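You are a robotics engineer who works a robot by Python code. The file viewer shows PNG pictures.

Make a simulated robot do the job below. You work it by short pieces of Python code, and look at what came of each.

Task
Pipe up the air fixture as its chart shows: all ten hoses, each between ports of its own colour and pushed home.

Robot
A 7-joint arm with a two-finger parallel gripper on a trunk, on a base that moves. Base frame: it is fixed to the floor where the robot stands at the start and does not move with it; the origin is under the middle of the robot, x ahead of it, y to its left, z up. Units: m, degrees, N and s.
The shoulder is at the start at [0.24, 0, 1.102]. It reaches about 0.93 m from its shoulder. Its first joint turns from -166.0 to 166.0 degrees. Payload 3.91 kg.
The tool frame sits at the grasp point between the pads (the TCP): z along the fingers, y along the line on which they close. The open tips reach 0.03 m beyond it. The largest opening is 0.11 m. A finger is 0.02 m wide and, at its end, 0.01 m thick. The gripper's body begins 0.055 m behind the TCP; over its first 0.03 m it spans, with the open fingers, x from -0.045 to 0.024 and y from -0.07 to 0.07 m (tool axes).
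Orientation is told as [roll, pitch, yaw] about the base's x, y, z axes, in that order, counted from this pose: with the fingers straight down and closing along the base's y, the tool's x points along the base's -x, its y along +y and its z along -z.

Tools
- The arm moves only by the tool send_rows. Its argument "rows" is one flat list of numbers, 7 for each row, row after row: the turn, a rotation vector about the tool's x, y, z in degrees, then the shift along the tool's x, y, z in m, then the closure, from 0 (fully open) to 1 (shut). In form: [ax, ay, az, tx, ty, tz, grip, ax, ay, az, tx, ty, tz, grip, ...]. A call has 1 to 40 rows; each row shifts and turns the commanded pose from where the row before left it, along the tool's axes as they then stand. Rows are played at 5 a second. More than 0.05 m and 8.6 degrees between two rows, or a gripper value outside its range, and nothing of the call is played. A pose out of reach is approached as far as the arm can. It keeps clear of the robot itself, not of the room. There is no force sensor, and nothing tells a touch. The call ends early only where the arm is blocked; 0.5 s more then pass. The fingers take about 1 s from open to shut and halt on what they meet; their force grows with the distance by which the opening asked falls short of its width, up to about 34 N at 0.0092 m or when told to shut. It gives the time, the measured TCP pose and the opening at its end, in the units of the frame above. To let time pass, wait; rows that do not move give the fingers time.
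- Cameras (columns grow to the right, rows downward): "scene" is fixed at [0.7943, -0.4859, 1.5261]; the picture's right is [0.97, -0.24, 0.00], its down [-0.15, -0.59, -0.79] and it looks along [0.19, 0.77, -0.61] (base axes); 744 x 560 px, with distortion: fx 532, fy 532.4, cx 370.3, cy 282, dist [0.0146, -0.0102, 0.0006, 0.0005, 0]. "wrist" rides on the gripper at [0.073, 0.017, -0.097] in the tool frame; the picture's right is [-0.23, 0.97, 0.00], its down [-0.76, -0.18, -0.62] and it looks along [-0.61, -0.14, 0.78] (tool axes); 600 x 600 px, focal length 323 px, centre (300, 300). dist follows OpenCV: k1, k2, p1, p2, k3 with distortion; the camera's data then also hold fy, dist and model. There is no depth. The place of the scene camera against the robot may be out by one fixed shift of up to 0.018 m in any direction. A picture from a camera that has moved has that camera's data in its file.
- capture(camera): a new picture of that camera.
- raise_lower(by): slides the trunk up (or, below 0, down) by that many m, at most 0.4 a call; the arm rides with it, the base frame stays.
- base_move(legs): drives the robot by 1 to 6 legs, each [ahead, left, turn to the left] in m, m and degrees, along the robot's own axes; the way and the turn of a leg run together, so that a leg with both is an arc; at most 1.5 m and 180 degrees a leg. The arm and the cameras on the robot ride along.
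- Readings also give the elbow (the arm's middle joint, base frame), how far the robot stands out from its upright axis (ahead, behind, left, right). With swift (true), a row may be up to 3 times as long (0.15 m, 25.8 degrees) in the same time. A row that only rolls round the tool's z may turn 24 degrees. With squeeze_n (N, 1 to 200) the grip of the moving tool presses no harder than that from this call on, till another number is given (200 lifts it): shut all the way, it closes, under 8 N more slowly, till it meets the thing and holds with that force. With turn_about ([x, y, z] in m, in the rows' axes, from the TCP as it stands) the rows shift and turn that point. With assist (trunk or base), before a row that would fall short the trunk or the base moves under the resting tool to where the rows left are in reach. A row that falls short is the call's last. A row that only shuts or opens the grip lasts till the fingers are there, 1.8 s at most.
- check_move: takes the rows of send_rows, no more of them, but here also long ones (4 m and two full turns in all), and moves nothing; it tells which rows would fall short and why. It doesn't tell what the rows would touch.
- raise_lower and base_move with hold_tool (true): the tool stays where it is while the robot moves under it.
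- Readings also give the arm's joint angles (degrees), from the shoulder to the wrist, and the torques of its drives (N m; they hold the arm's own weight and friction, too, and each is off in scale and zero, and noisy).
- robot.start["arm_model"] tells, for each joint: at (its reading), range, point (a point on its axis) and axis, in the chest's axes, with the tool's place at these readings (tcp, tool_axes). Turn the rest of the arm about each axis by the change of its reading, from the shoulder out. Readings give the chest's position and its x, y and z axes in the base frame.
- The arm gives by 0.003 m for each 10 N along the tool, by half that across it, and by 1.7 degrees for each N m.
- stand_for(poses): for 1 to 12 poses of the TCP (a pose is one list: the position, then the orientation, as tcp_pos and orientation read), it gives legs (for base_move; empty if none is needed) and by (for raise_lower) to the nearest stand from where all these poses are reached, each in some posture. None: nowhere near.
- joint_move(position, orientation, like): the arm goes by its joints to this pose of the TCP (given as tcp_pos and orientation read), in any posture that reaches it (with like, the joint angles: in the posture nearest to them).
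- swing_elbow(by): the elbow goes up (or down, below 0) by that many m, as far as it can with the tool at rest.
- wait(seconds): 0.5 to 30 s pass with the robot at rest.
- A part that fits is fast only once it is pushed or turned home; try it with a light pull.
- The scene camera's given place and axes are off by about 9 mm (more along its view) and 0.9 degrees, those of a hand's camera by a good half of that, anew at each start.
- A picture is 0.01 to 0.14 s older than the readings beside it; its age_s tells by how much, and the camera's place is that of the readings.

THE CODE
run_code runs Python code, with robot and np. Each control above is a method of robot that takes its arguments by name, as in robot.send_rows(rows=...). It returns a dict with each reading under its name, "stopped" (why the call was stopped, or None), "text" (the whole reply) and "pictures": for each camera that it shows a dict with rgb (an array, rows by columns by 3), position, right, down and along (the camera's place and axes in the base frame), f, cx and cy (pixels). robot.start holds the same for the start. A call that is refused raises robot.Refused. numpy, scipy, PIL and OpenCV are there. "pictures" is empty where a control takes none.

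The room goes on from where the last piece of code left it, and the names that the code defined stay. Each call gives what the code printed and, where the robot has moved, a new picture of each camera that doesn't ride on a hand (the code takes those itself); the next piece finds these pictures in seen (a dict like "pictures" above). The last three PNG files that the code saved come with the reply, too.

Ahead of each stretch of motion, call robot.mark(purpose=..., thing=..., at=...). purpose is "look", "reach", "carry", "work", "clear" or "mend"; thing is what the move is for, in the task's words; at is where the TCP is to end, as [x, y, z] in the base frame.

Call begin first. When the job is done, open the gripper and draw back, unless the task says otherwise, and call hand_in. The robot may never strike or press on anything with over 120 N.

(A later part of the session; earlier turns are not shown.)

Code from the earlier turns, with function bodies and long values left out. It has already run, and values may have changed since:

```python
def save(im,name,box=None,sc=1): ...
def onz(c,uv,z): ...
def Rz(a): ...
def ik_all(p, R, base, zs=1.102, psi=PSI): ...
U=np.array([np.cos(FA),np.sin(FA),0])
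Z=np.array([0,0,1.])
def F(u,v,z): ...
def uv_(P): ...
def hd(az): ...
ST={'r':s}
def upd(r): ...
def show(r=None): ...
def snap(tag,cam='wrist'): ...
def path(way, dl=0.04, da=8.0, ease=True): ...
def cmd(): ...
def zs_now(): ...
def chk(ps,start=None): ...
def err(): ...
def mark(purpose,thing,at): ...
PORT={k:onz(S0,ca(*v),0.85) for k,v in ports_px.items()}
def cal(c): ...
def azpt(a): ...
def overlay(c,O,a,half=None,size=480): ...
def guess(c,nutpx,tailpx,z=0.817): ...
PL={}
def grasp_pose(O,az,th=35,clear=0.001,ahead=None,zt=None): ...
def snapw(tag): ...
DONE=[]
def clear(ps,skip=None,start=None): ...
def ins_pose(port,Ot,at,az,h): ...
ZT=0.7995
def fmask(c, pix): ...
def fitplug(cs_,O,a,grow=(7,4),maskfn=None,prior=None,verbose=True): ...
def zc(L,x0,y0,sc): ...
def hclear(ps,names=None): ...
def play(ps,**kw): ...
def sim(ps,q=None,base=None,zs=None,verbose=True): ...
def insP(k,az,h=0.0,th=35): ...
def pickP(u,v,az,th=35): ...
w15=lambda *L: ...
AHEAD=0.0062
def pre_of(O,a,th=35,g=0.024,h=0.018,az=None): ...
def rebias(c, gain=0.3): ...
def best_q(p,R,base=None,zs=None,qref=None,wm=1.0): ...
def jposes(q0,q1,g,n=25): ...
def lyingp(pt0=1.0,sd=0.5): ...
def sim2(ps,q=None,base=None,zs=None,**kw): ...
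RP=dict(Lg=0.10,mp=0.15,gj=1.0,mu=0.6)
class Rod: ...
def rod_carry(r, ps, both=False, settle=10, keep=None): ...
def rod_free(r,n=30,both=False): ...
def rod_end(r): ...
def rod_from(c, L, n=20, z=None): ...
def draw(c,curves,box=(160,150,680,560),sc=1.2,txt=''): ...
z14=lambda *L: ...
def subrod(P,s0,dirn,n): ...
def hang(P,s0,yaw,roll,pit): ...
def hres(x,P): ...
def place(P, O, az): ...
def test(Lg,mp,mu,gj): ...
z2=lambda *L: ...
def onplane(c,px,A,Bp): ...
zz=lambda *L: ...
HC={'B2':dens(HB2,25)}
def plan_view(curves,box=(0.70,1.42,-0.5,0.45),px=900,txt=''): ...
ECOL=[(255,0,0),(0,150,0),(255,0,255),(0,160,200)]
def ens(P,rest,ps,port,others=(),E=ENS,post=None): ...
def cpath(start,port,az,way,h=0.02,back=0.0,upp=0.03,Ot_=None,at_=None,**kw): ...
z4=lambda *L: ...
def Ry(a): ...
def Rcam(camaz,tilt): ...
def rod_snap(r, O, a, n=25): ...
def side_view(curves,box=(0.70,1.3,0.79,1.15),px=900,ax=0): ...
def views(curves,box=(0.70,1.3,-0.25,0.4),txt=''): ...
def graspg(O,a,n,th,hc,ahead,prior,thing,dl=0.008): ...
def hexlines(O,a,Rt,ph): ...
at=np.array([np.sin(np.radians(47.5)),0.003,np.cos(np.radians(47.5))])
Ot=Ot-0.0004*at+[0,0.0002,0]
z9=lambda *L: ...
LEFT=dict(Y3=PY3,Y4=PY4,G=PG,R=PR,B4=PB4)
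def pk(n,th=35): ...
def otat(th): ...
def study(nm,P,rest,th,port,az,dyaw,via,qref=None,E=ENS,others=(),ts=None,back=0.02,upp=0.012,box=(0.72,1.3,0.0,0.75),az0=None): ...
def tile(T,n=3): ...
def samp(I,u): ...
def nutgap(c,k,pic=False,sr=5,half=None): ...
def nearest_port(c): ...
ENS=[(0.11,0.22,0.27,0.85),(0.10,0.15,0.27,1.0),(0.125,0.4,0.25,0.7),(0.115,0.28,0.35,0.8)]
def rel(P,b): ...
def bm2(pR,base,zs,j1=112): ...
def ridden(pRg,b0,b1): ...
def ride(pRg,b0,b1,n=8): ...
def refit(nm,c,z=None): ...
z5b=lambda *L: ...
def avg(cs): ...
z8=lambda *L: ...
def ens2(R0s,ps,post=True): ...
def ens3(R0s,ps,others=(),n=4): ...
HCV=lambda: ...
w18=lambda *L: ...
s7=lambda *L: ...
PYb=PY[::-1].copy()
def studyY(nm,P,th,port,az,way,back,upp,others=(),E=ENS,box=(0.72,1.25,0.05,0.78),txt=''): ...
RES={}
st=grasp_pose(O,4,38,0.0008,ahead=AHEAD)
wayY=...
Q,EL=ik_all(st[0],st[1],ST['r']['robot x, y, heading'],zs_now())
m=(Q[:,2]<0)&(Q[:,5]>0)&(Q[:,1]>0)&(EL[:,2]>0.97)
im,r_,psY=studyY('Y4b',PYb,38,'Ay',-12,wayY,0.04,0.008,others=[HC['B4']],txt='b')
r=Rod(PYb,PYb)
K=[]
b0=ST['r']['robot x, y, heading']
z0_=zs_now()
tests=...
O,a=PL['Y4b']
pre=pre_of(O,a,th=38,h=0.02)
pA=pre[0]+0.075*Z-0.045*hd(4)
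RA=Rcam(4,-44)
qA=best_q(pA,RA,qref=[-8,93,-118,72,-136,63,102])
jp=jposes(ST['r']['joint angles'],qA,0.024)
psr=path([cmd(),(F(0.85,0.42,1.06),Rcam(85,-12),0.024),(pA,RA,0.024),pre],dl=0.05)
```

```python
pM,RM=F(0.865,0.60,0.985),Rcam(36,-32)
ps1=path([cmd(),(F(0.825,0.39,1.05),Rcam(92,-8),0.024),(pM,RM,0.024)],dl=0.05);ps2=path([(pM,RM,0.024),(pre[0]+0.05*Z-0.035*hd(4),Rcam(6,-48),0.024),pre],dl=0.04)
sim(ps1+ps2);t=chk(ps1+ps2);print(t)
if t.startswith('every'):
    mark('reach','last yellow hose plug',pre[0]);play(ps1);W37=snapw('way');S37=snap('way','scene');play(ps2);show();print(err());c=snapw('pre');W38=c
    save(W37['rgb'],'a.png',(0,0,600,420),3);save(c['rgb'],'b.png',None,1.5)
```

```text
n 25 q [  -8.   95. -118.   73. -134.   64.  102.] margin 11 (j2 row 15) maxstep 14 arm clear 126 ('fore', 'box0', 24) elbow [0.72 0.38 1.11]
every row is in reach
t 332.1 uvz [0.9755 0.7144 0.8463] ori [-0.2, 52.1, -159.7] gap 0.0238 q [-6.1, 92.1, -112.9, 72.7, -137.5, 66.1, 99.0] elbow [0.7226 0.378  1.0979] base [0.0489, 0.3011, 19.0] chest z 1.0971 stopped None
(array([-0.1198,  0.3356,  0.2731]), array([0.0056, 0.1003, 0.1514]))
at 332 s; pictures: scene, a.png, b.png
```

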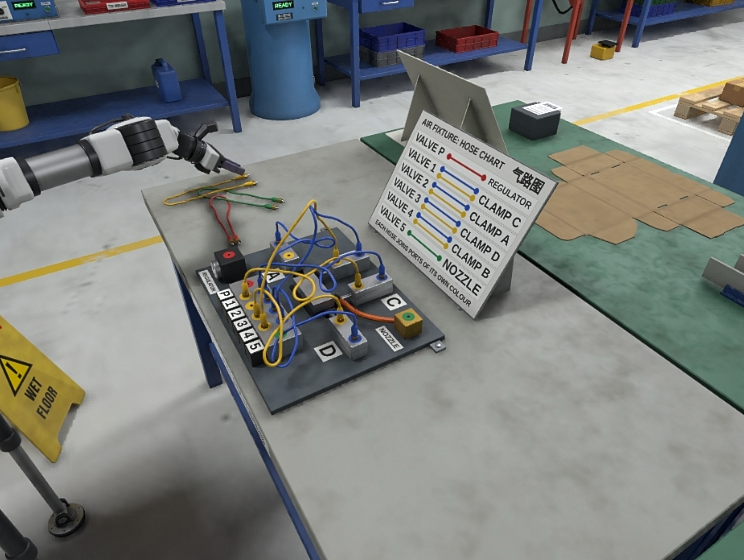

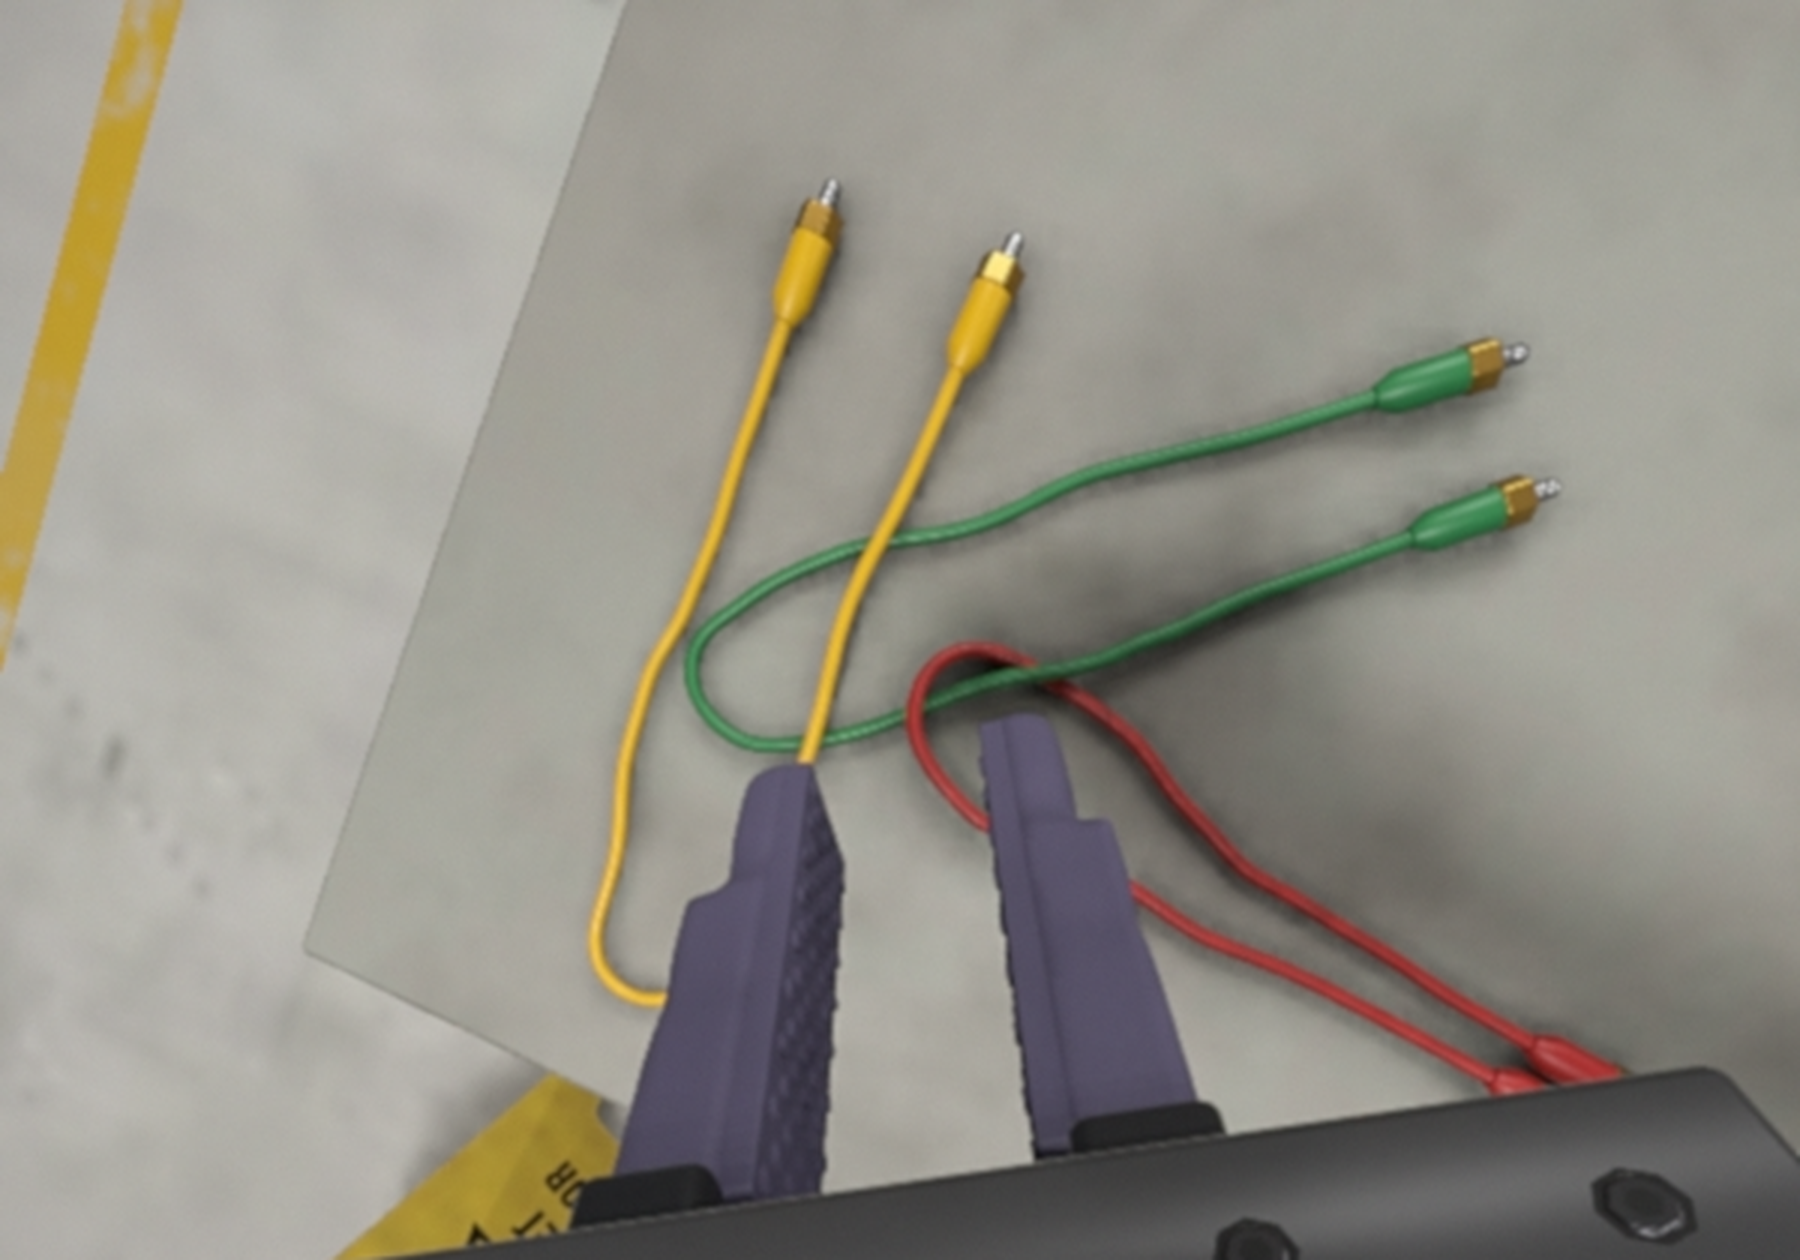

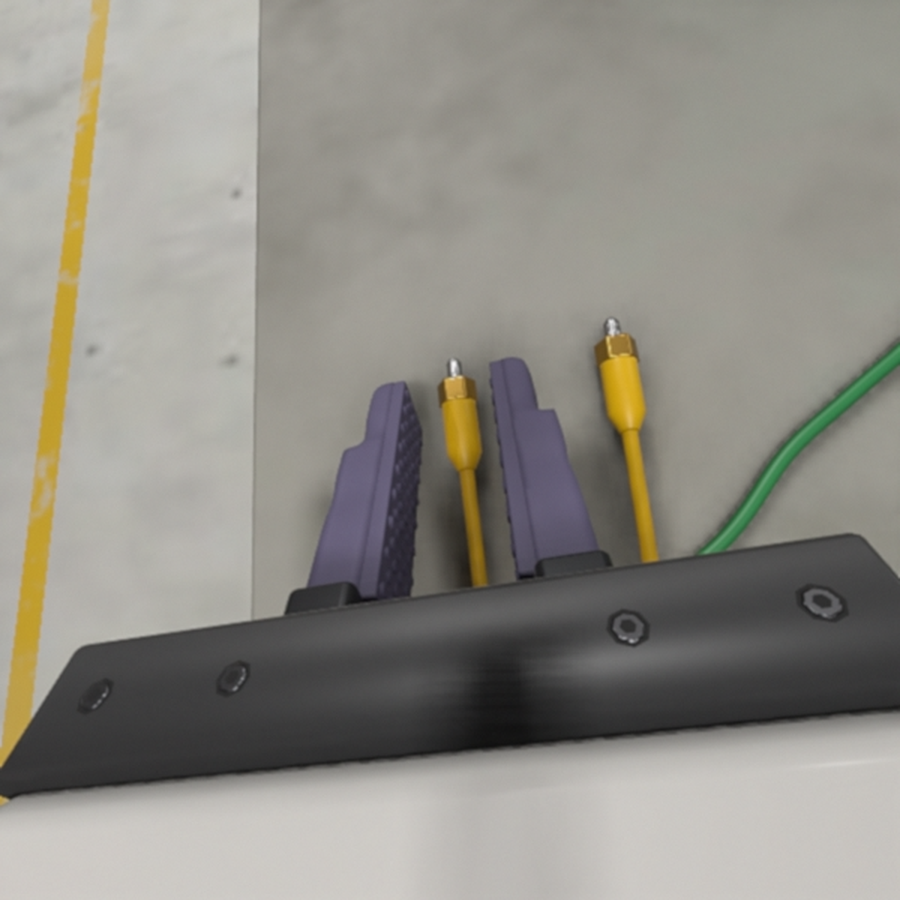

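```python
c7=cal(W37);w3=lambda *L:zc(L,0,0,3)
LEFT['G']=rod_from(c7,w3((1535,495),(1412,540),(1250,598),(1110,658),(1000,683),(900,718),(810,742),(750,742),(705,712),(692,665),(715,622),(790,575),(870,546),(970,526),(1090,477),(1240,440),(1375,400),(1500,360)))
LEFT['Y4']=rod_from(c7,w3((1005,255),(962,370),(905,500),(850,605),(810,755),(775,870),(730,960),(670,998),(615,985),(597,940),(617,850),(625,760),(655,670),(700,580),(785,322),(825,203)))
Rtr=np.array([uv_(onz(c7,p,ZT+0.004)) for p in w3((1490,1080),(1330,990),(1210,942),(1130,892),(985,826),(930,772),(915,705),(940,662),(985,650),(1060,685),(1135,740),(1185,805),(1250,875),(1400,965),(1535,1050))]);print(Rtr.round(3))
print(LEFT['G'][[0,1,-2,-1]].round(3),LEFT['R'][[0,1,-2,-1]].round(3))
for nm,n_,t_ in (('Ga',(1520,500),(1420,537)),('Gb',(1485,365),(1385,396))):
    O,a=fitplug([c7],*guess(c7,w3(n_)[0],w3(t_)[0],0.806),prior=lyingp(),maskfn=fmask);PL[nm]=(O,a)
print(rebias(c))
O,a=fitplug([cal(c)],*guess(cal(c),w15((457,388))[0],w15((466,465))[0],0.806),prior=lyingp(),maskfn=fmask)
save(overlay(cal(c),O,a,half=40,size=640),'a.png')
if abs(azpt(a)[0]-4)<6 and np.linalg.norm(O-PL['Y4b'][0])<0.008:
    graspg(O,a,Z,38,0.0058,0.006,lyingp(),'last yellow hose plug')
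```

```text
length 0.527
length 0.528
[[0.864 0.427 0.804]
 [0.869 0.482 0.804]
 [0.867 0.521 0.804]
 [0.87  0.549 0.804]
 [0.87  0.599 0.804]
 [0.878 0.622 0.804]
 [0.895 0.634 0.804]
 [0.91  0.633 0.804]
 [0.919 0.622 0.804]
 [0.919 0.596 0.804]
 [0.913 0.568 0.804]
 [0.901 0.546 0.804]
 [0.89  0.519 0.804]
 [0.885 0.467 0.804]
 [0.878 0.42  0.804]]
[[1.019 0.498 0.806]
 [0.997 0.521 0.806]
 [1.027 0.548 0.806]
 [1.048 0.524 0.806]] [[0.861 0.397 0.806]
 [0.863 0.429 0.806]
 [0.879 0.424 0.806]
 [0.877 0.392 0.806]]
O [1.0167 0.5008 0.8061] az,pitch [-46.7   0.9] sd [0.1 0.1 0.1] [0.3 0.5] shift []
O [1.045  0.5259 0.8061] az,pitch [-50.8   0.9] sd [0.1 0.1 0.1] [0.3 0.5] shift []
[-0.5569  0.107   0.4963]
O [1.0118 0.718  0.8061] az,pitch [2.  0.9] sd [0.1 0.1 0.1] [0.2 0.5] shift []
clear {'fing': (-1, 'box0', 0), 'body': (24, 'box0', 0), 'cam': (136, 'box0', 0), 'wrist': (61, 'box0', 0)} of 1
t 334.0 uvz [0.9773 0.7173 0.8264] ori [0.1, 52.8, -161.5] gap 0.0122 q [-8.3, 89.7, -113.7, 69.3, -139.0, 66.7, 100.7] elbow [0.7165 0.3901 1.0802] base [0.0488, 0.3011, 19.0] chest z 1.0971 stopped None
(array([0.9796, 0.5606, 0.9483]), array([ 0.0346, -0.0896, -0.1021]))
O [1.0122 0.7183 0.8061] az,pitch [1.8 0.6] sd [0.1 0.1 0.1] [0.2 0.5] shift []
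in hand [ 5.4 -0.1 40.5] [0.6135 0.0045 0.7897] theta 37.8
at 334 s; pictures: scene, a.png, b.png
```

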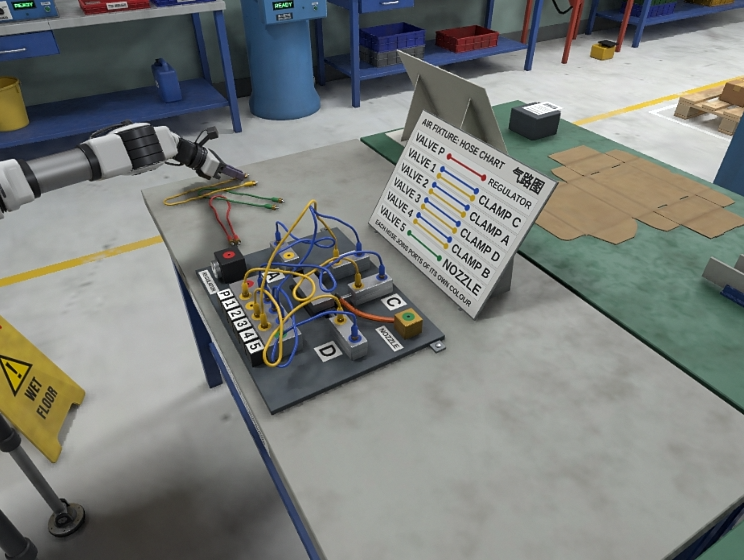

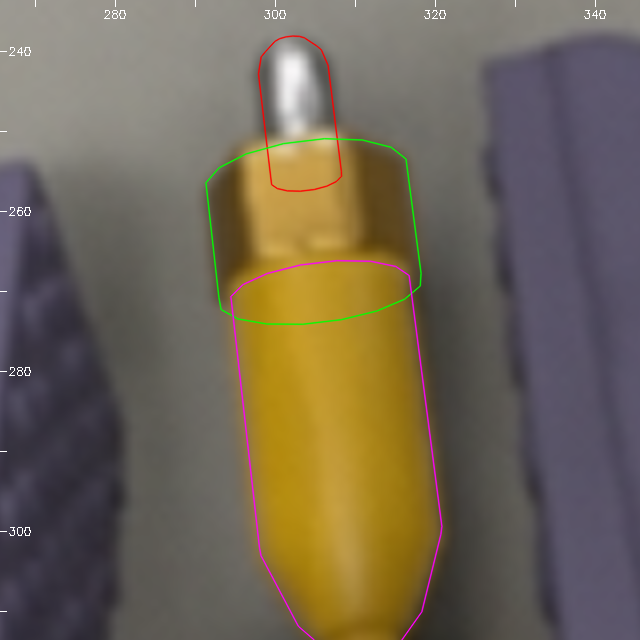

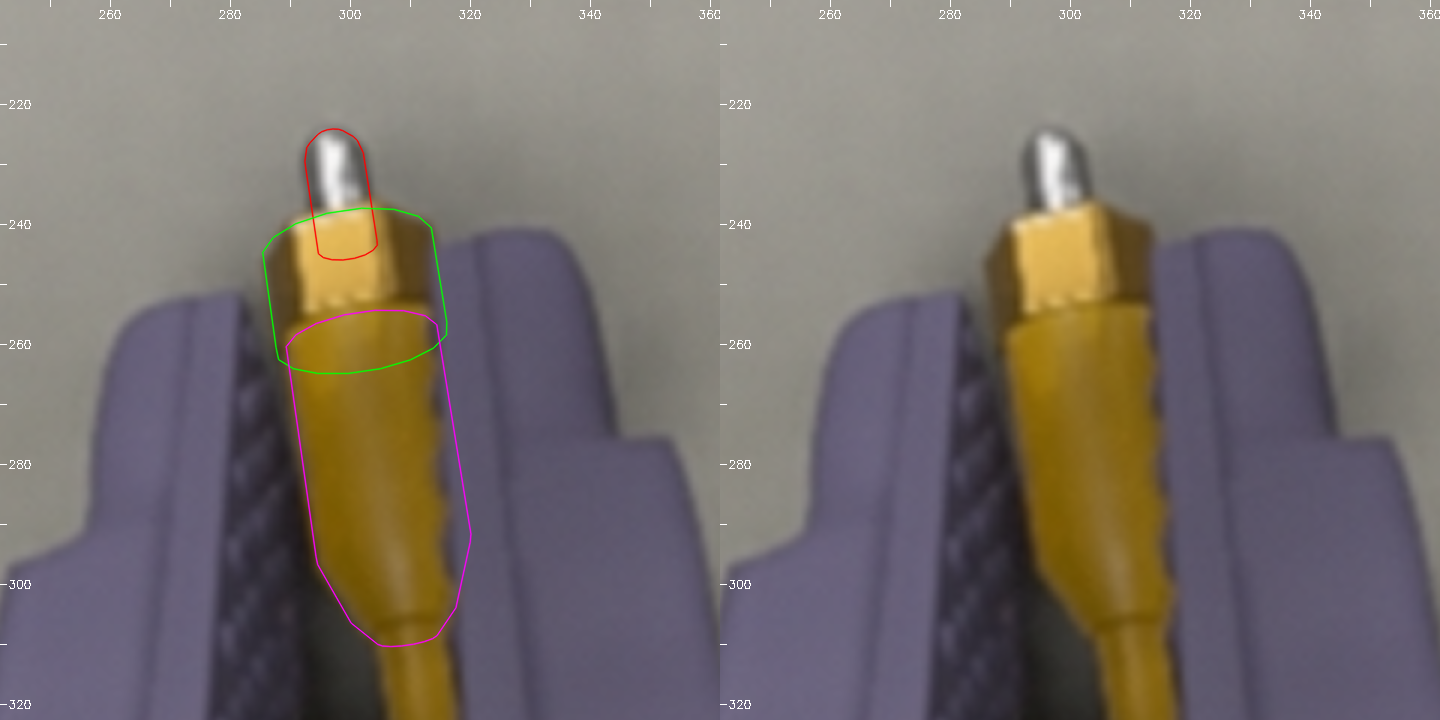

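```python
PYb=LEFT['Y4'][::-1].copy();p0,R0_,_=cmd();DZ=0.08;st1=(p0+DZ*Z,R0_,0)
def tryY(way,az,back=0.04,upp=0.008,full=True,txt=''):
    ps=cpath(st1,'Ay',az,way,Ot_=Ot,at_=at,back=back,upp=upp,dl=0.045);sim(ps,zs=zs_now()+DZ)
    if not full: return ps
    pl=[(p0,R0_,0),(p0+0.03*Z,R0_,0),(p0+0.06*Z,R0_,0),st1]+ps
    r=Rod(PYb,PYb);r.done=list(DONE);rod_free(r,3);K=[];rod_carry(r,pl,keep=K,settle=2);E=np.array([k[-1] for k in K]);m=(E[:,1]<0.60)&(E[:,1]>0.48);print('over green',E[m][::6].round(3))
    rs=ens(PYb,PYb,pl,'Ay',[HC['B4']])
    return plan_view(HCV()+[(LEFT['G'],(120,200,120)),(LEFT['R'],(255,150,150)),(E,(0,0,0))]+[(r.nodes(),c_) for r,c_ in zip(rs,ECOL)],box=(0.72,1.25,0.05,0.78),px=800,txt=txt),rs,ps
wA=[((0.99,0.70,1.08),Rcam(10,-50)),((0.99,0.655,1.26),Rcam(32,-42)),((0.95,0.56,1.315),Rcam(72,-24)),((0.96,0.48,1.28),Rcam(122,6)),((1.03,0.44,1.20),Rcam(152,23)),((1.0,0.41,1.10),Rcam(160,30)),((0.90,0.30,0.98),Rcam(165,35))]
for w in (wA,): ps=tryY(w,-12,full=False);print(np.array(sim2(ps,None,ST['r']['robot x, y, heading'],zs_now()+DZ))[::2].round())
```

```text
n 37 q [  62.   95. -110.  116. -136.   61.  -94.] margin 0 (j6 row 20) maxstep 14 arm clear 150 ('fore', 'box3', 36) elbow [ 0.58 -0.01  1.19]
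[[  -7.   92. -113.   72. -138.   67.   99.]
 [  -3.   99. -108.   76. -130.   67.   91.]
 [   2.  106. -101.   78. -120.   66.   79.]
 [   7.  111.  -94.   77. -108.   65.   61.]
 [  11.  113.  -84.   70.  -93.   68.   36.]
 [  14.  113.  -77.   66.  -82.   75.   13.]
 [  15.  113.  -73.   61.  -74.   86.   -5.]
 [  13.  114.  -72.   53.  -71.   97.  -23.]
 [   8.  115.  -75.   44.  -72.  107.  -41.]
 [   6.  116.  -79.   39.  -75.  114.  -58.]
 [   7.  116.  -82.   43.  -79.  115.  -72.]
 [  11.  116.  -83.   50.  -84.  112.  -85.]
 [  12.  114.  -87.   53.  -90.  104. -100.]
 [  21.  110.  -88.   69.  -96.   92. -105.]
 [  31.  106.  -91.   89. -104.   84.  -98.]
 [  42.  103.  -95.  106. -111.   79.  -92.]
 [  54.  101.  -99.  119. -120.   75.  -89.]
 [  63.   97. -108.  124. -134.   67.  -90.]
 [  62.   95. -110.  116. -136.   61.  -94.]]
at 334 s; pictures: none, as the robot has not moved
```

```python
def Rpt(az,tilt,roll): return Rcam(az,-tilt)@Rz(-np.radians(roll))
print(np.abs(Rpt(-12,38,180)-Rcam(168,38)).max(),np.abs(Rpt(0,0,40)-Rcam(40,0)).max())
wB=[((0.99,0.70,1.08),Rpt(6,50,12)),((1.01,0.66,1.25),Rpt(8,47,50)),((1.02,0.565,1.305),Rpt(4,44,100)),((1.03,0.48,1.265),Rpt(-4,40,145)),((1.025,0.44,1.19),Rpt(-12,37,170)),((0.99,0.405,1.10),Rpt(-14,36,178)),((0.90,0.30,0.98),Rpt(-14,37,180))]
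im,rsY,psY=tryY(wB,-12,txt='B');print(np.array(sim2(psY,None,ST['r']['robot x, y, heading'],zs_now()+DZ))[::3].round());save(im,'a.png',None,1.5)
```

```text
2.0122792321330962e-16 1.1102230246251565e-16
n 33 q [  56.  107. -120.  116. -133.   51.  -82.] margin 0 (j2 row 16) maxstep 12 arm clear 150 ('fore', 'box3', 32) elbow [0.6  0.02 1.26]
over green [[1.007 0.595 0.812]
 [0.99  0.562 0.832]
 [0.987 0.53  0.85 ]
 [0.988 0.497 0.863]]
    (array([1.03 , 0.336, 0.804]), -2, -18) top 0.95
    (array([1.018, 0.333, 0.804]), 1, -11) top 0.93
    (array([1.049, 0.333, 0.805]), -7, -23) top 0.96
    (array([1.005, 0.335, 0.805]), 1, -22) top 0.95
[[  -7.   92. -113.   72. -137.   67.   99.]
 [  -2.  104. -106.   76. -124.   68.   78.]
 [   1.  114. -101.   72. -109.   69.   43.]
 [   3.  119.  -98.   66. -101.   71.    9.]
 [   7.  122.  -96.   66.  -96.   73.  -20.]
 [  14.  124.  -93.   69.  -93.   74.  -47.]
 [  21.  124.  -93.   73.  -92.   74.  -71.]
 [  25.  122.  -96.   78.  -92.   75.  -93.]
 [  33.  118. -102.   95.  -99.   69.  -94.]
 [  46.  116. -107.  115. -112.   63.  -83.]
 [  57.  110. -117.  124. -132.   56.  -78.]]
at 334 s; pictures: a.png
```

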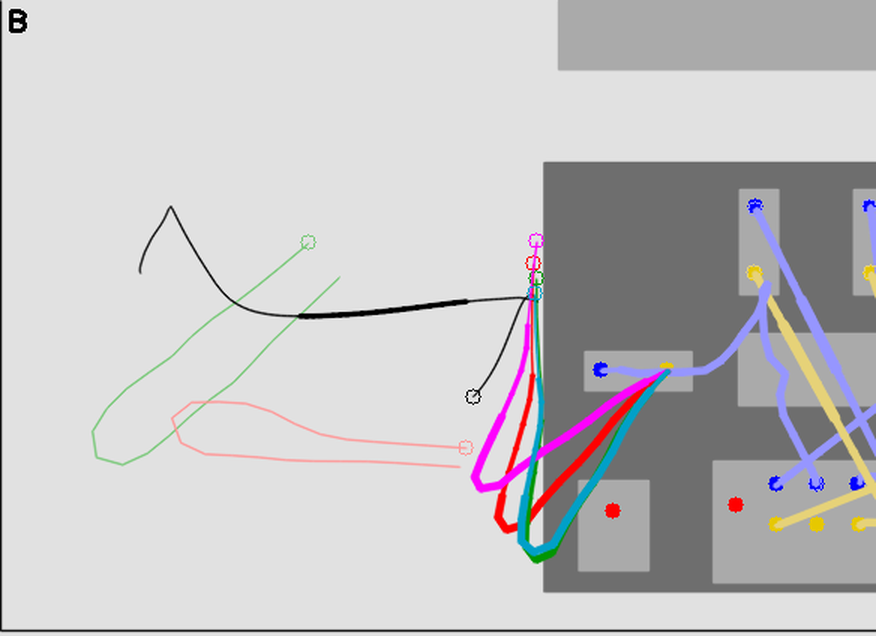

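```python
wC=[((0.99,0.705,1.07),Rpt(6,50,18)),((1.0,0.68,1.23),Rpt(8,46,70)),((1.015,0.615,1.295),Rpt(4,42,125)),((1.04,0.54,1.26),Rpt(-4,37,170)),((1.035,0.485,1.18),Rpt(-12,35,182)),((0.995,0.41,1.09),Rpt(-14,35,182)),((0.90,0.30,0.98),Rpt(-14,37,180))]
im,rsY,psY=tryY(wC,-12,txt='C');print(np.array(sim2(psY,None,ST['r']['robot x, y, heading'],zs_now()+DZ))[::3].round())
wD=[((0.99,0.705,1.07),Rpt(6,50,18)),((1.0,0.68,1.23),Rpt(8,46,70)),((1.015,0.615,1.295),Rpt(4,42,125)),((1.055,0.53,1.255),Rpt(-4,38,170)),((1.06,0.465,1.175),Rpt(-12,36,182)),((1.01,0.39,1.08),Rpt(-18,35,180)),((0.90,0.29,0.975),Rpt(-22,37,180))]
im2,rsY2,psY2=tryY(wD,-22,txt='D')
save(np.hstack([im,im2]),'a.png',None,1.3)
```

```text
n 35 q [  55.  108. -121.  116. -133.   50.  -81.] margin 0 (j2 row 17) maxstep 12 arm clear 150 ('fore', 'box3', 34) elbow [0.61 0.03 1.27]
over green [[1.01  0.595 0.814]
 [0.994 0.564 0.843]
 [0.995 0.534 0.863]
 [1.001 0.505 0.869]]
    (array([1.084, 0.377, 0.804]), 5, -14) top 0.94
    (array([1.074, 0.381, 0.804]), 9, -5) top 0.93
    (array([1.064, 0.384, 0.805]), 8, -21) top 0.95
    (array([1.055, 0.37 , 0.804]), 5, -16) top 0.94
[[  -7.   92. -113.   72. -137.   67.   98.]
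 [  -3.  105. -108.   75. -122.   67.   71.]
 [  -1.  113. -104.   72. -110.   67.   37.]
 [  -1.  118. -102.   68. -102.   69.    6.]
 [  -0.  121. -100.   64.  -97.   72.  -25.]
 [   2.  123.  -99.   61.  -93.   75.  -54.]
 [   5.  123.  -98.   60.  -91.   76.  -81.]
 [   9.  122.  -99.   61.  -90.   77. -108.]
 [  20.  119. -103.   77.  -92.   74. -109.]
 [  35.  118. -106.  100. -101.   65.  -94.]
 [  49.  117. -110.  120. -117.   60.  -79.]
 [  57.  109. -121.  120. -135.   52.  -79.]]
n 35 q [  51.  109. -122.  114. -130.   57.  -72.] margin 0 (j2 row 17) maxstep 12 arm clear 150 ('fore', 'box3', 34) elbow [0.62 0.05 1.28]
over green [[1.01  0.595 0.814]
 [0.994 0.565 0.843]
 [0.994 0.535 0.862]
 [1.001 0.505 0.868]]
    (array([0.943, 0.358, 0.805]), 27, -24) top 0.95
    (array([1.073, 0.36 , 0.804]), 2, -6) top 0.93
    (array([1.081, 0.347, 0.805]), -6, -20) top 0.95
    (array([0.953, 0.362, 0.805]), 24, -24) top 0.95
at 334 s; pictures: a.png
```

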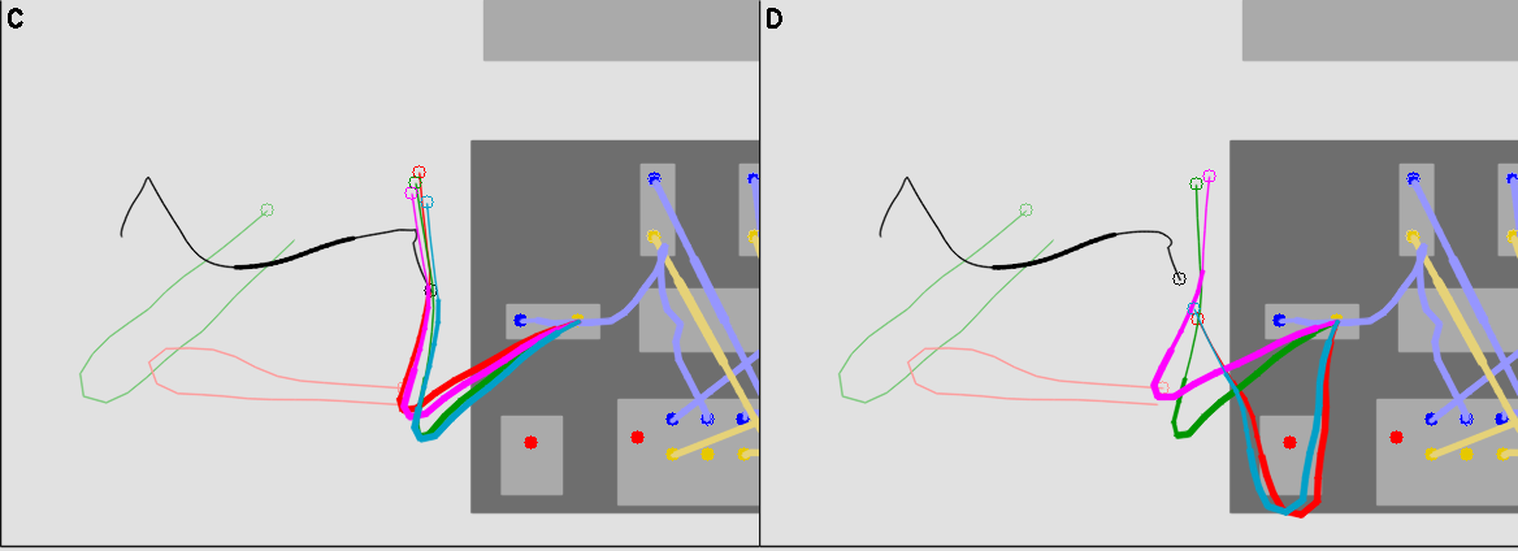

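```python
wE=[((0.96,0.705,0.985),Rcam(35,-32)),((0.93,0.685,1.05),Rcam(85,-8)),((0.935,0.66,1.13),Rcam(135,16)),((0.975,0.615,1.235),Rcam(170,33)),((1.02,0.53,1.255),Rcam(172,36)),((1.025,0.45,1.17),Rcam(166,34)),((0.985,0.39,1.08),Rcam(164,34)),((0.90,0.30,0.98),Rcam(165,36))]
im,rsY,psY=tryY(wE,-15,txt='E');print(np.array(sim2(psY,None,ST['r']['robot x, y, heading'],zs_now()+DZ))[::3].round())
im2,rsY2,psY2=tryY(wA,-15,txt='A')
save(np.hstack([im,im2]),'a.png',None,1.3)
```

```text
n 39 q [  57.  103. -117.  115. -134.   57.  -84.] margin 4 (j2 row 26) maxstep 13 arm clear 150 ('fore', 'box3', 38) elbow [0.6  0.02 1.24]
over green [[1.091 0.6   0.862]
 [1.09  0.576 0.857]
 [1.089 0.554 0.836]
 [1.087 0.534 0.811]
 [1.086 0.53  0.811]
 [1.085 0.529 0.81 ]
 [1.085 0.527 0.81 ]
 [1.084 0.526 0.81 ]
 [1.083 0.524 0.809]
 [1.081 0.523 0.807]
 [1.079 0.522 0.805]
 [1.078 0.522 0.805]
 [1.078 0.522 0.805]
 [1.076 0.52  0.805]
 [1.073 0.516 0.805]
 [1.069 0.511 0.805]
 [1.065 0.507 0.805]]
    (array([1.056, 0.48 , 0.804]), 35, -14) top 0.94
    (array([1.074, 0.501, 0.804]), 90, -5) top 0.92
    (array([1.031, 0.434, 0.805]), 27, -21) top 0.96
    (array([1.075, 0.502, 0.804]), 90, -14) top 0.94
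[[  -7.   91. -113.   72. -137.   65.   97.]
 [   2.   97. -106.   77. -115.   55.   65.]
 [   4.   97.  -99.   72.  -92.   60.   26.]
 [   1.   97.  -94.   63.  -80.   74.   -3.]
 [  -5.  100.  -94.   52.  -77.   88.  -29.]
 [ -12.  103.  -97.   43.  -80.   98.  -54.]
 [ -11.  108. -100.   47.  -85.  100.  -73.]
 [  -6.  114.  -99.   58.  -89.   95.  -90.]
 [   6.  119.  -96.   66.  -94.   86. -110.]
 [  20.  118.  -94.   74.  -94.   80. -110.]
 [  32.  114.  -99.   91. -100.   74.  -99.]
 [  47.  112. -103.  113. -111.   68.  -87.]
 [  58.  106. -114.  123. -132.   62.  -80.]]
n 37 q [  61.   94. -110.  115. -136.   63.  -91.] margin 0 (j6 row 20) maxstep 14 arm clear 150 ('fore', 'box3', 36) elbow [ 0.59 -0.    1.19]
over green [[0.967 0.597 0.822]
 [0.954 0.567 0.839]
 [0.946 0.533 0.854]
 [0.946 0.496 0.862]]
    (array([1.105, 0.392, 0.804]), 8, -13) top 0.94
    (array([1.111, 0.398, 0.804]), 10, -5) top 0.93
    (array([1.072, 0.381, 0.805]), 6, -20) top 0.95
    (array([1.12 , 0.4  , 0.804]), 9, -12) top 0.94
at 334 s; pictures: a.png
```

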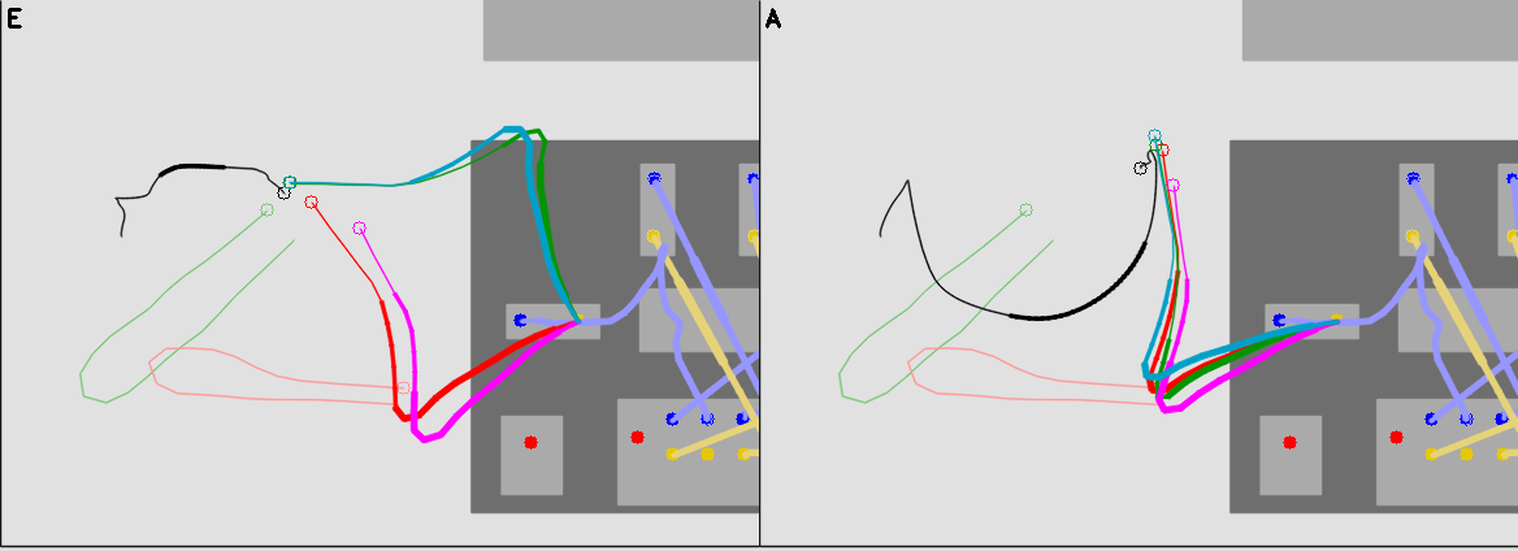

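```python
def tryY2(way,az,others,back=0.04,upp=0.008,txt=''):
    ps=cpath(st1,'Ay',az,way,Ot_=Ot,at_=at,back=back,upp=upp,dl=0.045);sim(ps,zs=zs_now()+DZ)
    pl=[(p0,R0_,0),(p0+0.03*Z,R0_,0),(p0+0.06*Z,R0_,0),st1]+ps
    rs=ens(PYb,PYb,pl,'Ay',others)
    return plan_view(HCV()+[(LEFT['G'],(120,200,120)),(LEFT['R'],(255,150,150))]+[(r.nodes(),c_) for r,c_ in zip(rs,ECOL)],box=(0.72,1.25,0.05,0.6),px=800,txt=txt),rs,ps
T=[]
def wF(az): return [((0.96,0.705,0.985),Rcam(35,-32)),((0.93,0.685,1.05),Rcam(85,-8)),((0.935,0.66,1.13),Rcam(135,16)),((0.975,0.60,1.24),Rcam(165,32)),((1.03,0.49,1.265),Rcam(165,35)),((1.04,0.42,1.18),Rcam(185+az*0.8,34)),((0.99,0.37,1.08),Rcam(180+az,34)),(tuple(uv_(PORT['Ay']-0.095*hd(az)+0.135*Z)),Rcam(180+az,36))]
for az in (-15,-35,-55):
    for oth in ([],[HC['B4']]):
        im,r_,ps=tryY2(wF(az),az,oth,txt='%d %d'%(az,len(oth)));T.append(im);RES[az,len(oth)]=(r_,ps)
save(tile(T[::2]+T[1::2],3),'a.png',None,1.2)
```

```text
n 40 q [  58.  101. -115.  115. -134.   58.  -85.] margin 3 (j2 row 25) maxstep 13 arm clear 150 ('fore', 'box3', 39) elbow [0.6  0.01 1.23]
    (array([1.041, 0.437, 0.804]), 26, -16) top 0.94
    (array([1.075, 0.463, 0.804]), 92, -5) top 0.92
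    (array([1.016, 0.389, 0.805]), 16, -24) top 0.96
    (array([1.071, 0.459, 0.804]), 95, -15) top 0.94
n 40 q [  58.  101. -115.  115. -134.   58.  -85.] margin 3 (j2 row 25) maxstep 13 arm clear 150 ('fore', 'box3', 39) elbow [0.6  0.01 1.23]
    (array([1.042, 0.437, 0.804]), 26, -17) top 0.95
    (array([1.075, 0.463, 0.804]), 92, -5) top 0.92
    (array([1.016, 0.389, 0.805]), 16, -25) top 0.96
    (array([1.071, 0.459, 0.804]), 95, -15) top 0.94
n 40 q [  48.  105. -119.  111. -126.   69.  -65.] margin 3 (j2 row 26) maxstep 13 arm clear 151 ('fore', 'box3', 39) elbow [0.64 0.06 1.25]
    (array([1.069, 0.435, 0.804]), 96, -15) top 0.94
    (array([1.092, 0.46 , 0.804]), 87, -5) top 0.92
    (array([1.029, 0.4  , 0.805]), 17, -30) top 0.98
    (array([1.092, 0.456, 0.804]), 88, -14) top 0.94
n 40 q [  48.  105. -119.  111. -126.   69.  -65.] margin 3 (j2 row 26) maxstep 13 arm clear 151 ('fore', 'box3', 39) elbow [0.64 0.06 1.25]
    (array([1.069, 0.436, 0.804]), 96, -15) top 0.94
    (array([1.092, 0.46 , 0.804]), 87, -5) top 0.92
    (array([1.032, 0.399, 0.807]), 35, -52) top 1.04
    (array([1.092, 0.456, 0.804]), 88, -14) top 0.94
n 39 q [  40.  105. -120.  103. -115.   78.  -52.] margin 3 (j2 row 25) maxstep 13 arm clear 158 ('fore', 'box3', 38) elbow [0.67 0.1  1.25]
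    (array([1.088, 0.429, 0.804]), 90, -14) top 0.94
    (array([1.104, 0.451, 0.804]), 84, -5) top 0.93
    (array([1.055, 0.396, 0.805]), 100, -22) top 0.96
    (array([1.106, 0.445, 0.804]), 84, -14) top 0.94
n 39 q [  40.  105. -120.  103. -115.   78.  -52.] margin 3 (j2 row 25) maxstep 13 arm clear 158 ('fore', 'box3', 38) elbow [0.67 0.1  1.25]
    (array([1.088, 0.429, 0.804]), 90, -14) top 0.94
    (array([1.104, 0.451, 0.804]), 84, -5) top 0.93
    (array([1.055, 0.396, 0.805]), 100, -22) top 0.96
    (array([1.106, 0.445, 0.804]), 84, -14) top 0.94
at 334 s; pictures: a.png
```

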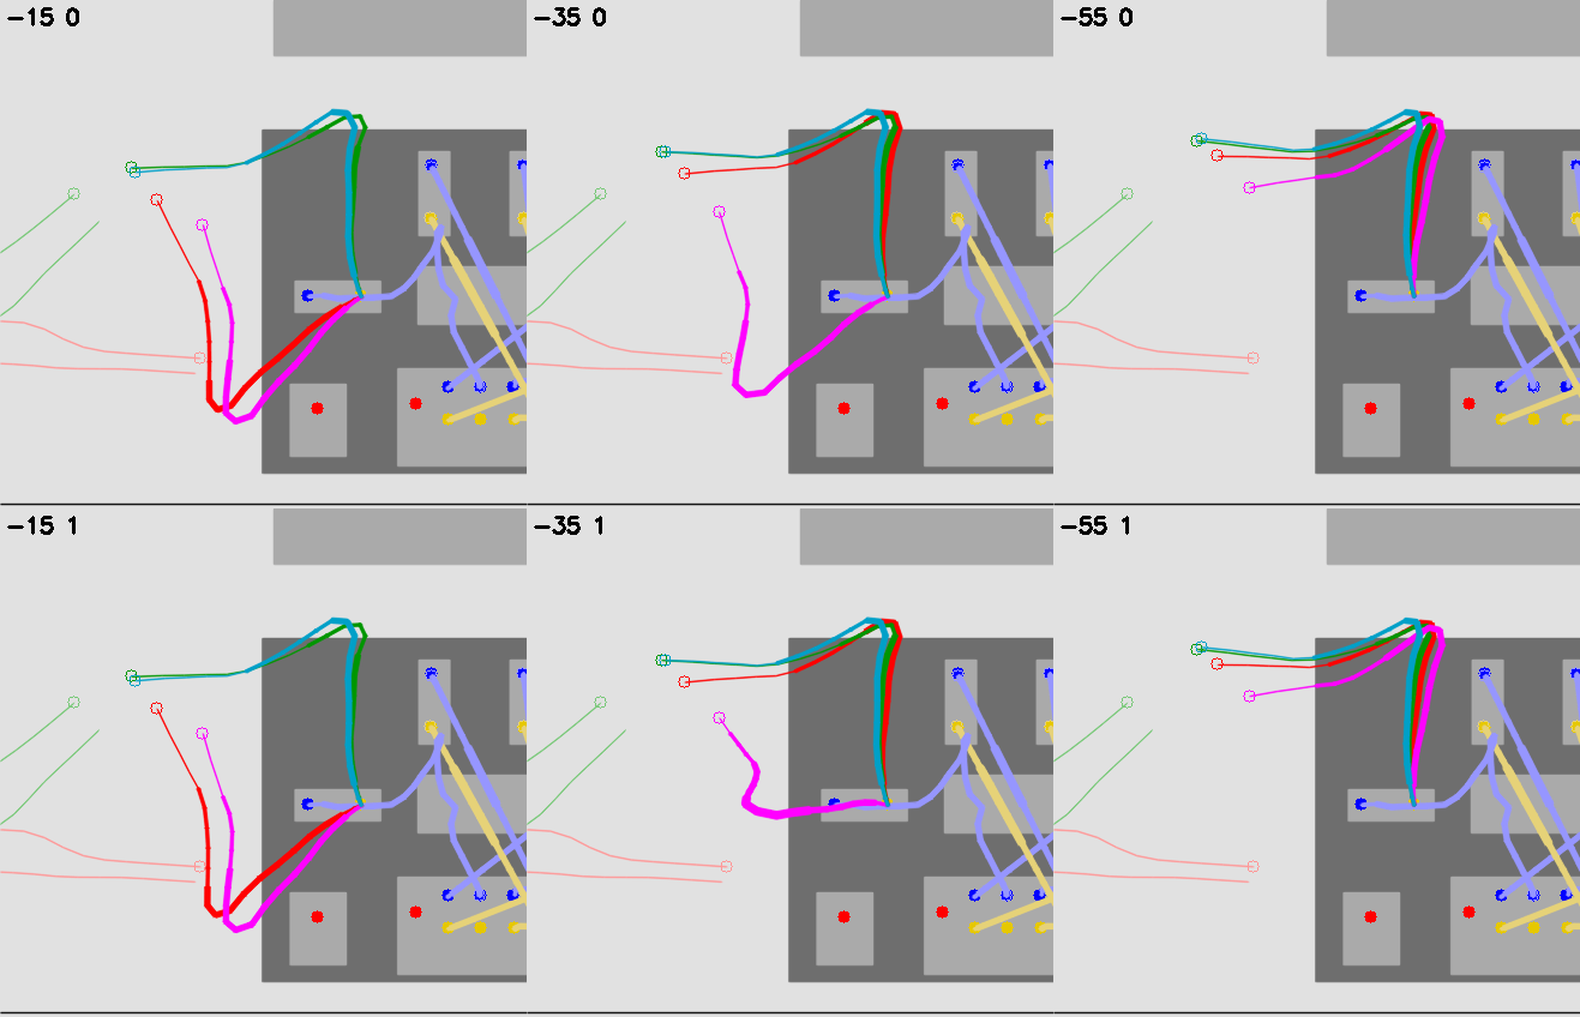

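```python
mark('carry','last yellow hose plug to clamp A',ins_pose('Ay',Ot,at,-38,0.02)[0])
zs0=zs_now();r=upd(robot.raise_lower(by=DZ));ST['cmd']=(p0+(zs_now()-zs0)*Z,R0_,0);show();print(err())
way=wF(-38)[:3]+[((0.965,0.59,1.25),Rcam(163,31))]
ps=path([cmd()]+[(F(*p),R,0) for p,R in way],dl=0.045);sim(ps);t=chk(ps);print(t)
if t.startswith('every'):
    play(ps);show();print(err());psL=ps
S40=snap('hang','scene');save(S40['rgb'],'a.png',(120,0,420,300),4.5)
```

```text
t 335.5 uvz [0.977  0.7164 0.8932] ori [0.2, 52.8, -161.4] gap 0.0122 q [-8.6, 90.1, -114.9, 69.2, -138.4, 66.1, 101.4] elbow [0.7136 0.3929 1.1558] base [0.0489, 0.3011, 19.0] chest z 1.1689 stopped None
(array([ 0.6989, -0.3992, -4.0517]), array([ 0.0143, -0.0894, -0.1626]))
n 24 q [   3.  121.  -96.   64.  -90.   93. -102.] margin 2 (j2 row 23) maxstep 13 arm clear 191 ('fore', 'box0', 0) elbow [0.68 0.32 1.35]
every row is in reach
t 341.0 uvz [0.9666 0.5921 1.2475] ori [-0.1, -31.1, -0.7] gap 0.0122 q [3.5, 117.1, -89.5, 62.8, -96.7, 96.7, -103.2] elbow [0.6874 0.3195 1.334 ] base [0.0488, 0.3011, 19.0] chest z 1.1675 stopped None
(array([ 1.6355,  2.0968, -2.5   ]), array([ 0.1   , -0.1   ,  0.0001]))
at 341 s; pictures: scene, a.png
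```

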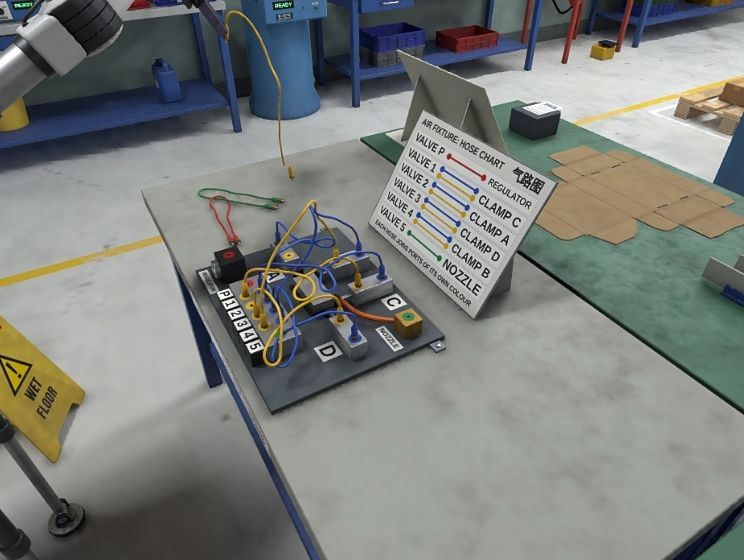

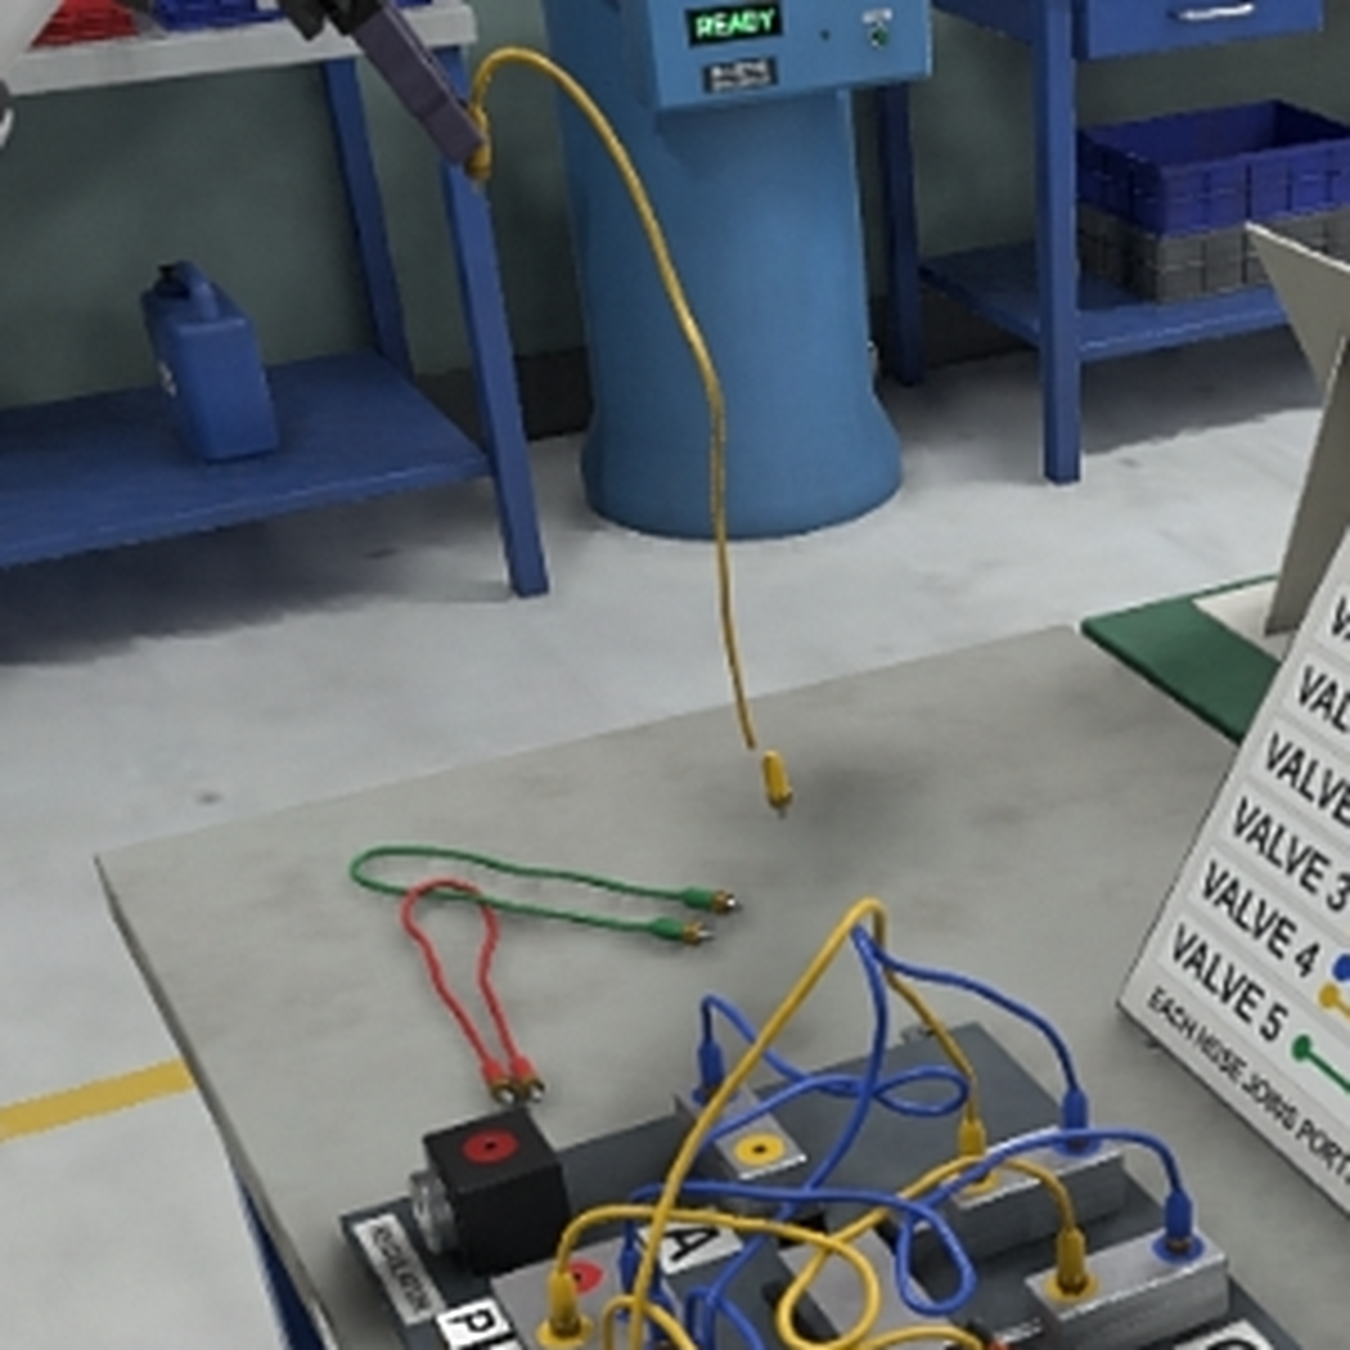

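```python
S41=snap('hang','scene');W41=snapw('hang');print(rebias(W41,0.8),err())
HY4=[]
pl=[(p0,R0_,0),(p0+0.03*Z,R0_,0),(p0+0.07*Z,R0_,0)]+psL
for e in ENS:
    RP.update(zip(('Lg','mp','mu','gj'),e));r=Rod(PYb,PYb);r.done=list(DONE);rod_free(r,3);rod_carry(r,pl,settle=12);HY4.append(r);print(rod_end(r))
RP.update(zip(('Lg','mp','mu','gj'),ENS[0]))
cur_=[(r.nodes(),c_) for r,c_ in zip(HY4,ECOL)]
save(np.hstack([draw(S41,cur_,box=(160,0,380,240),sc=3.5),draw(W41,cur_,box=(0,0,600,600),sc=1.4)]),'a.png');save(S41['rgb'],'b.png',(260,140,320,200),10)
```

```text
[ 1.6732  1.8922 -2.4191] (array([ 0.2969,  0.583 , -0.5647]), array([-0.0057, -0.0436, -0.0386]))
(array([1.062, 0.605, 0.854]), 130, -84)
(array([1.06 , 0.604, 0.841]), 113, -84)
(array([1.067, 0.607, 0.865]), 152, -85)
(array([1.064, 0.606, 0.857]), 138, -84)
at 344 s; pictures: a.png, b.png
```

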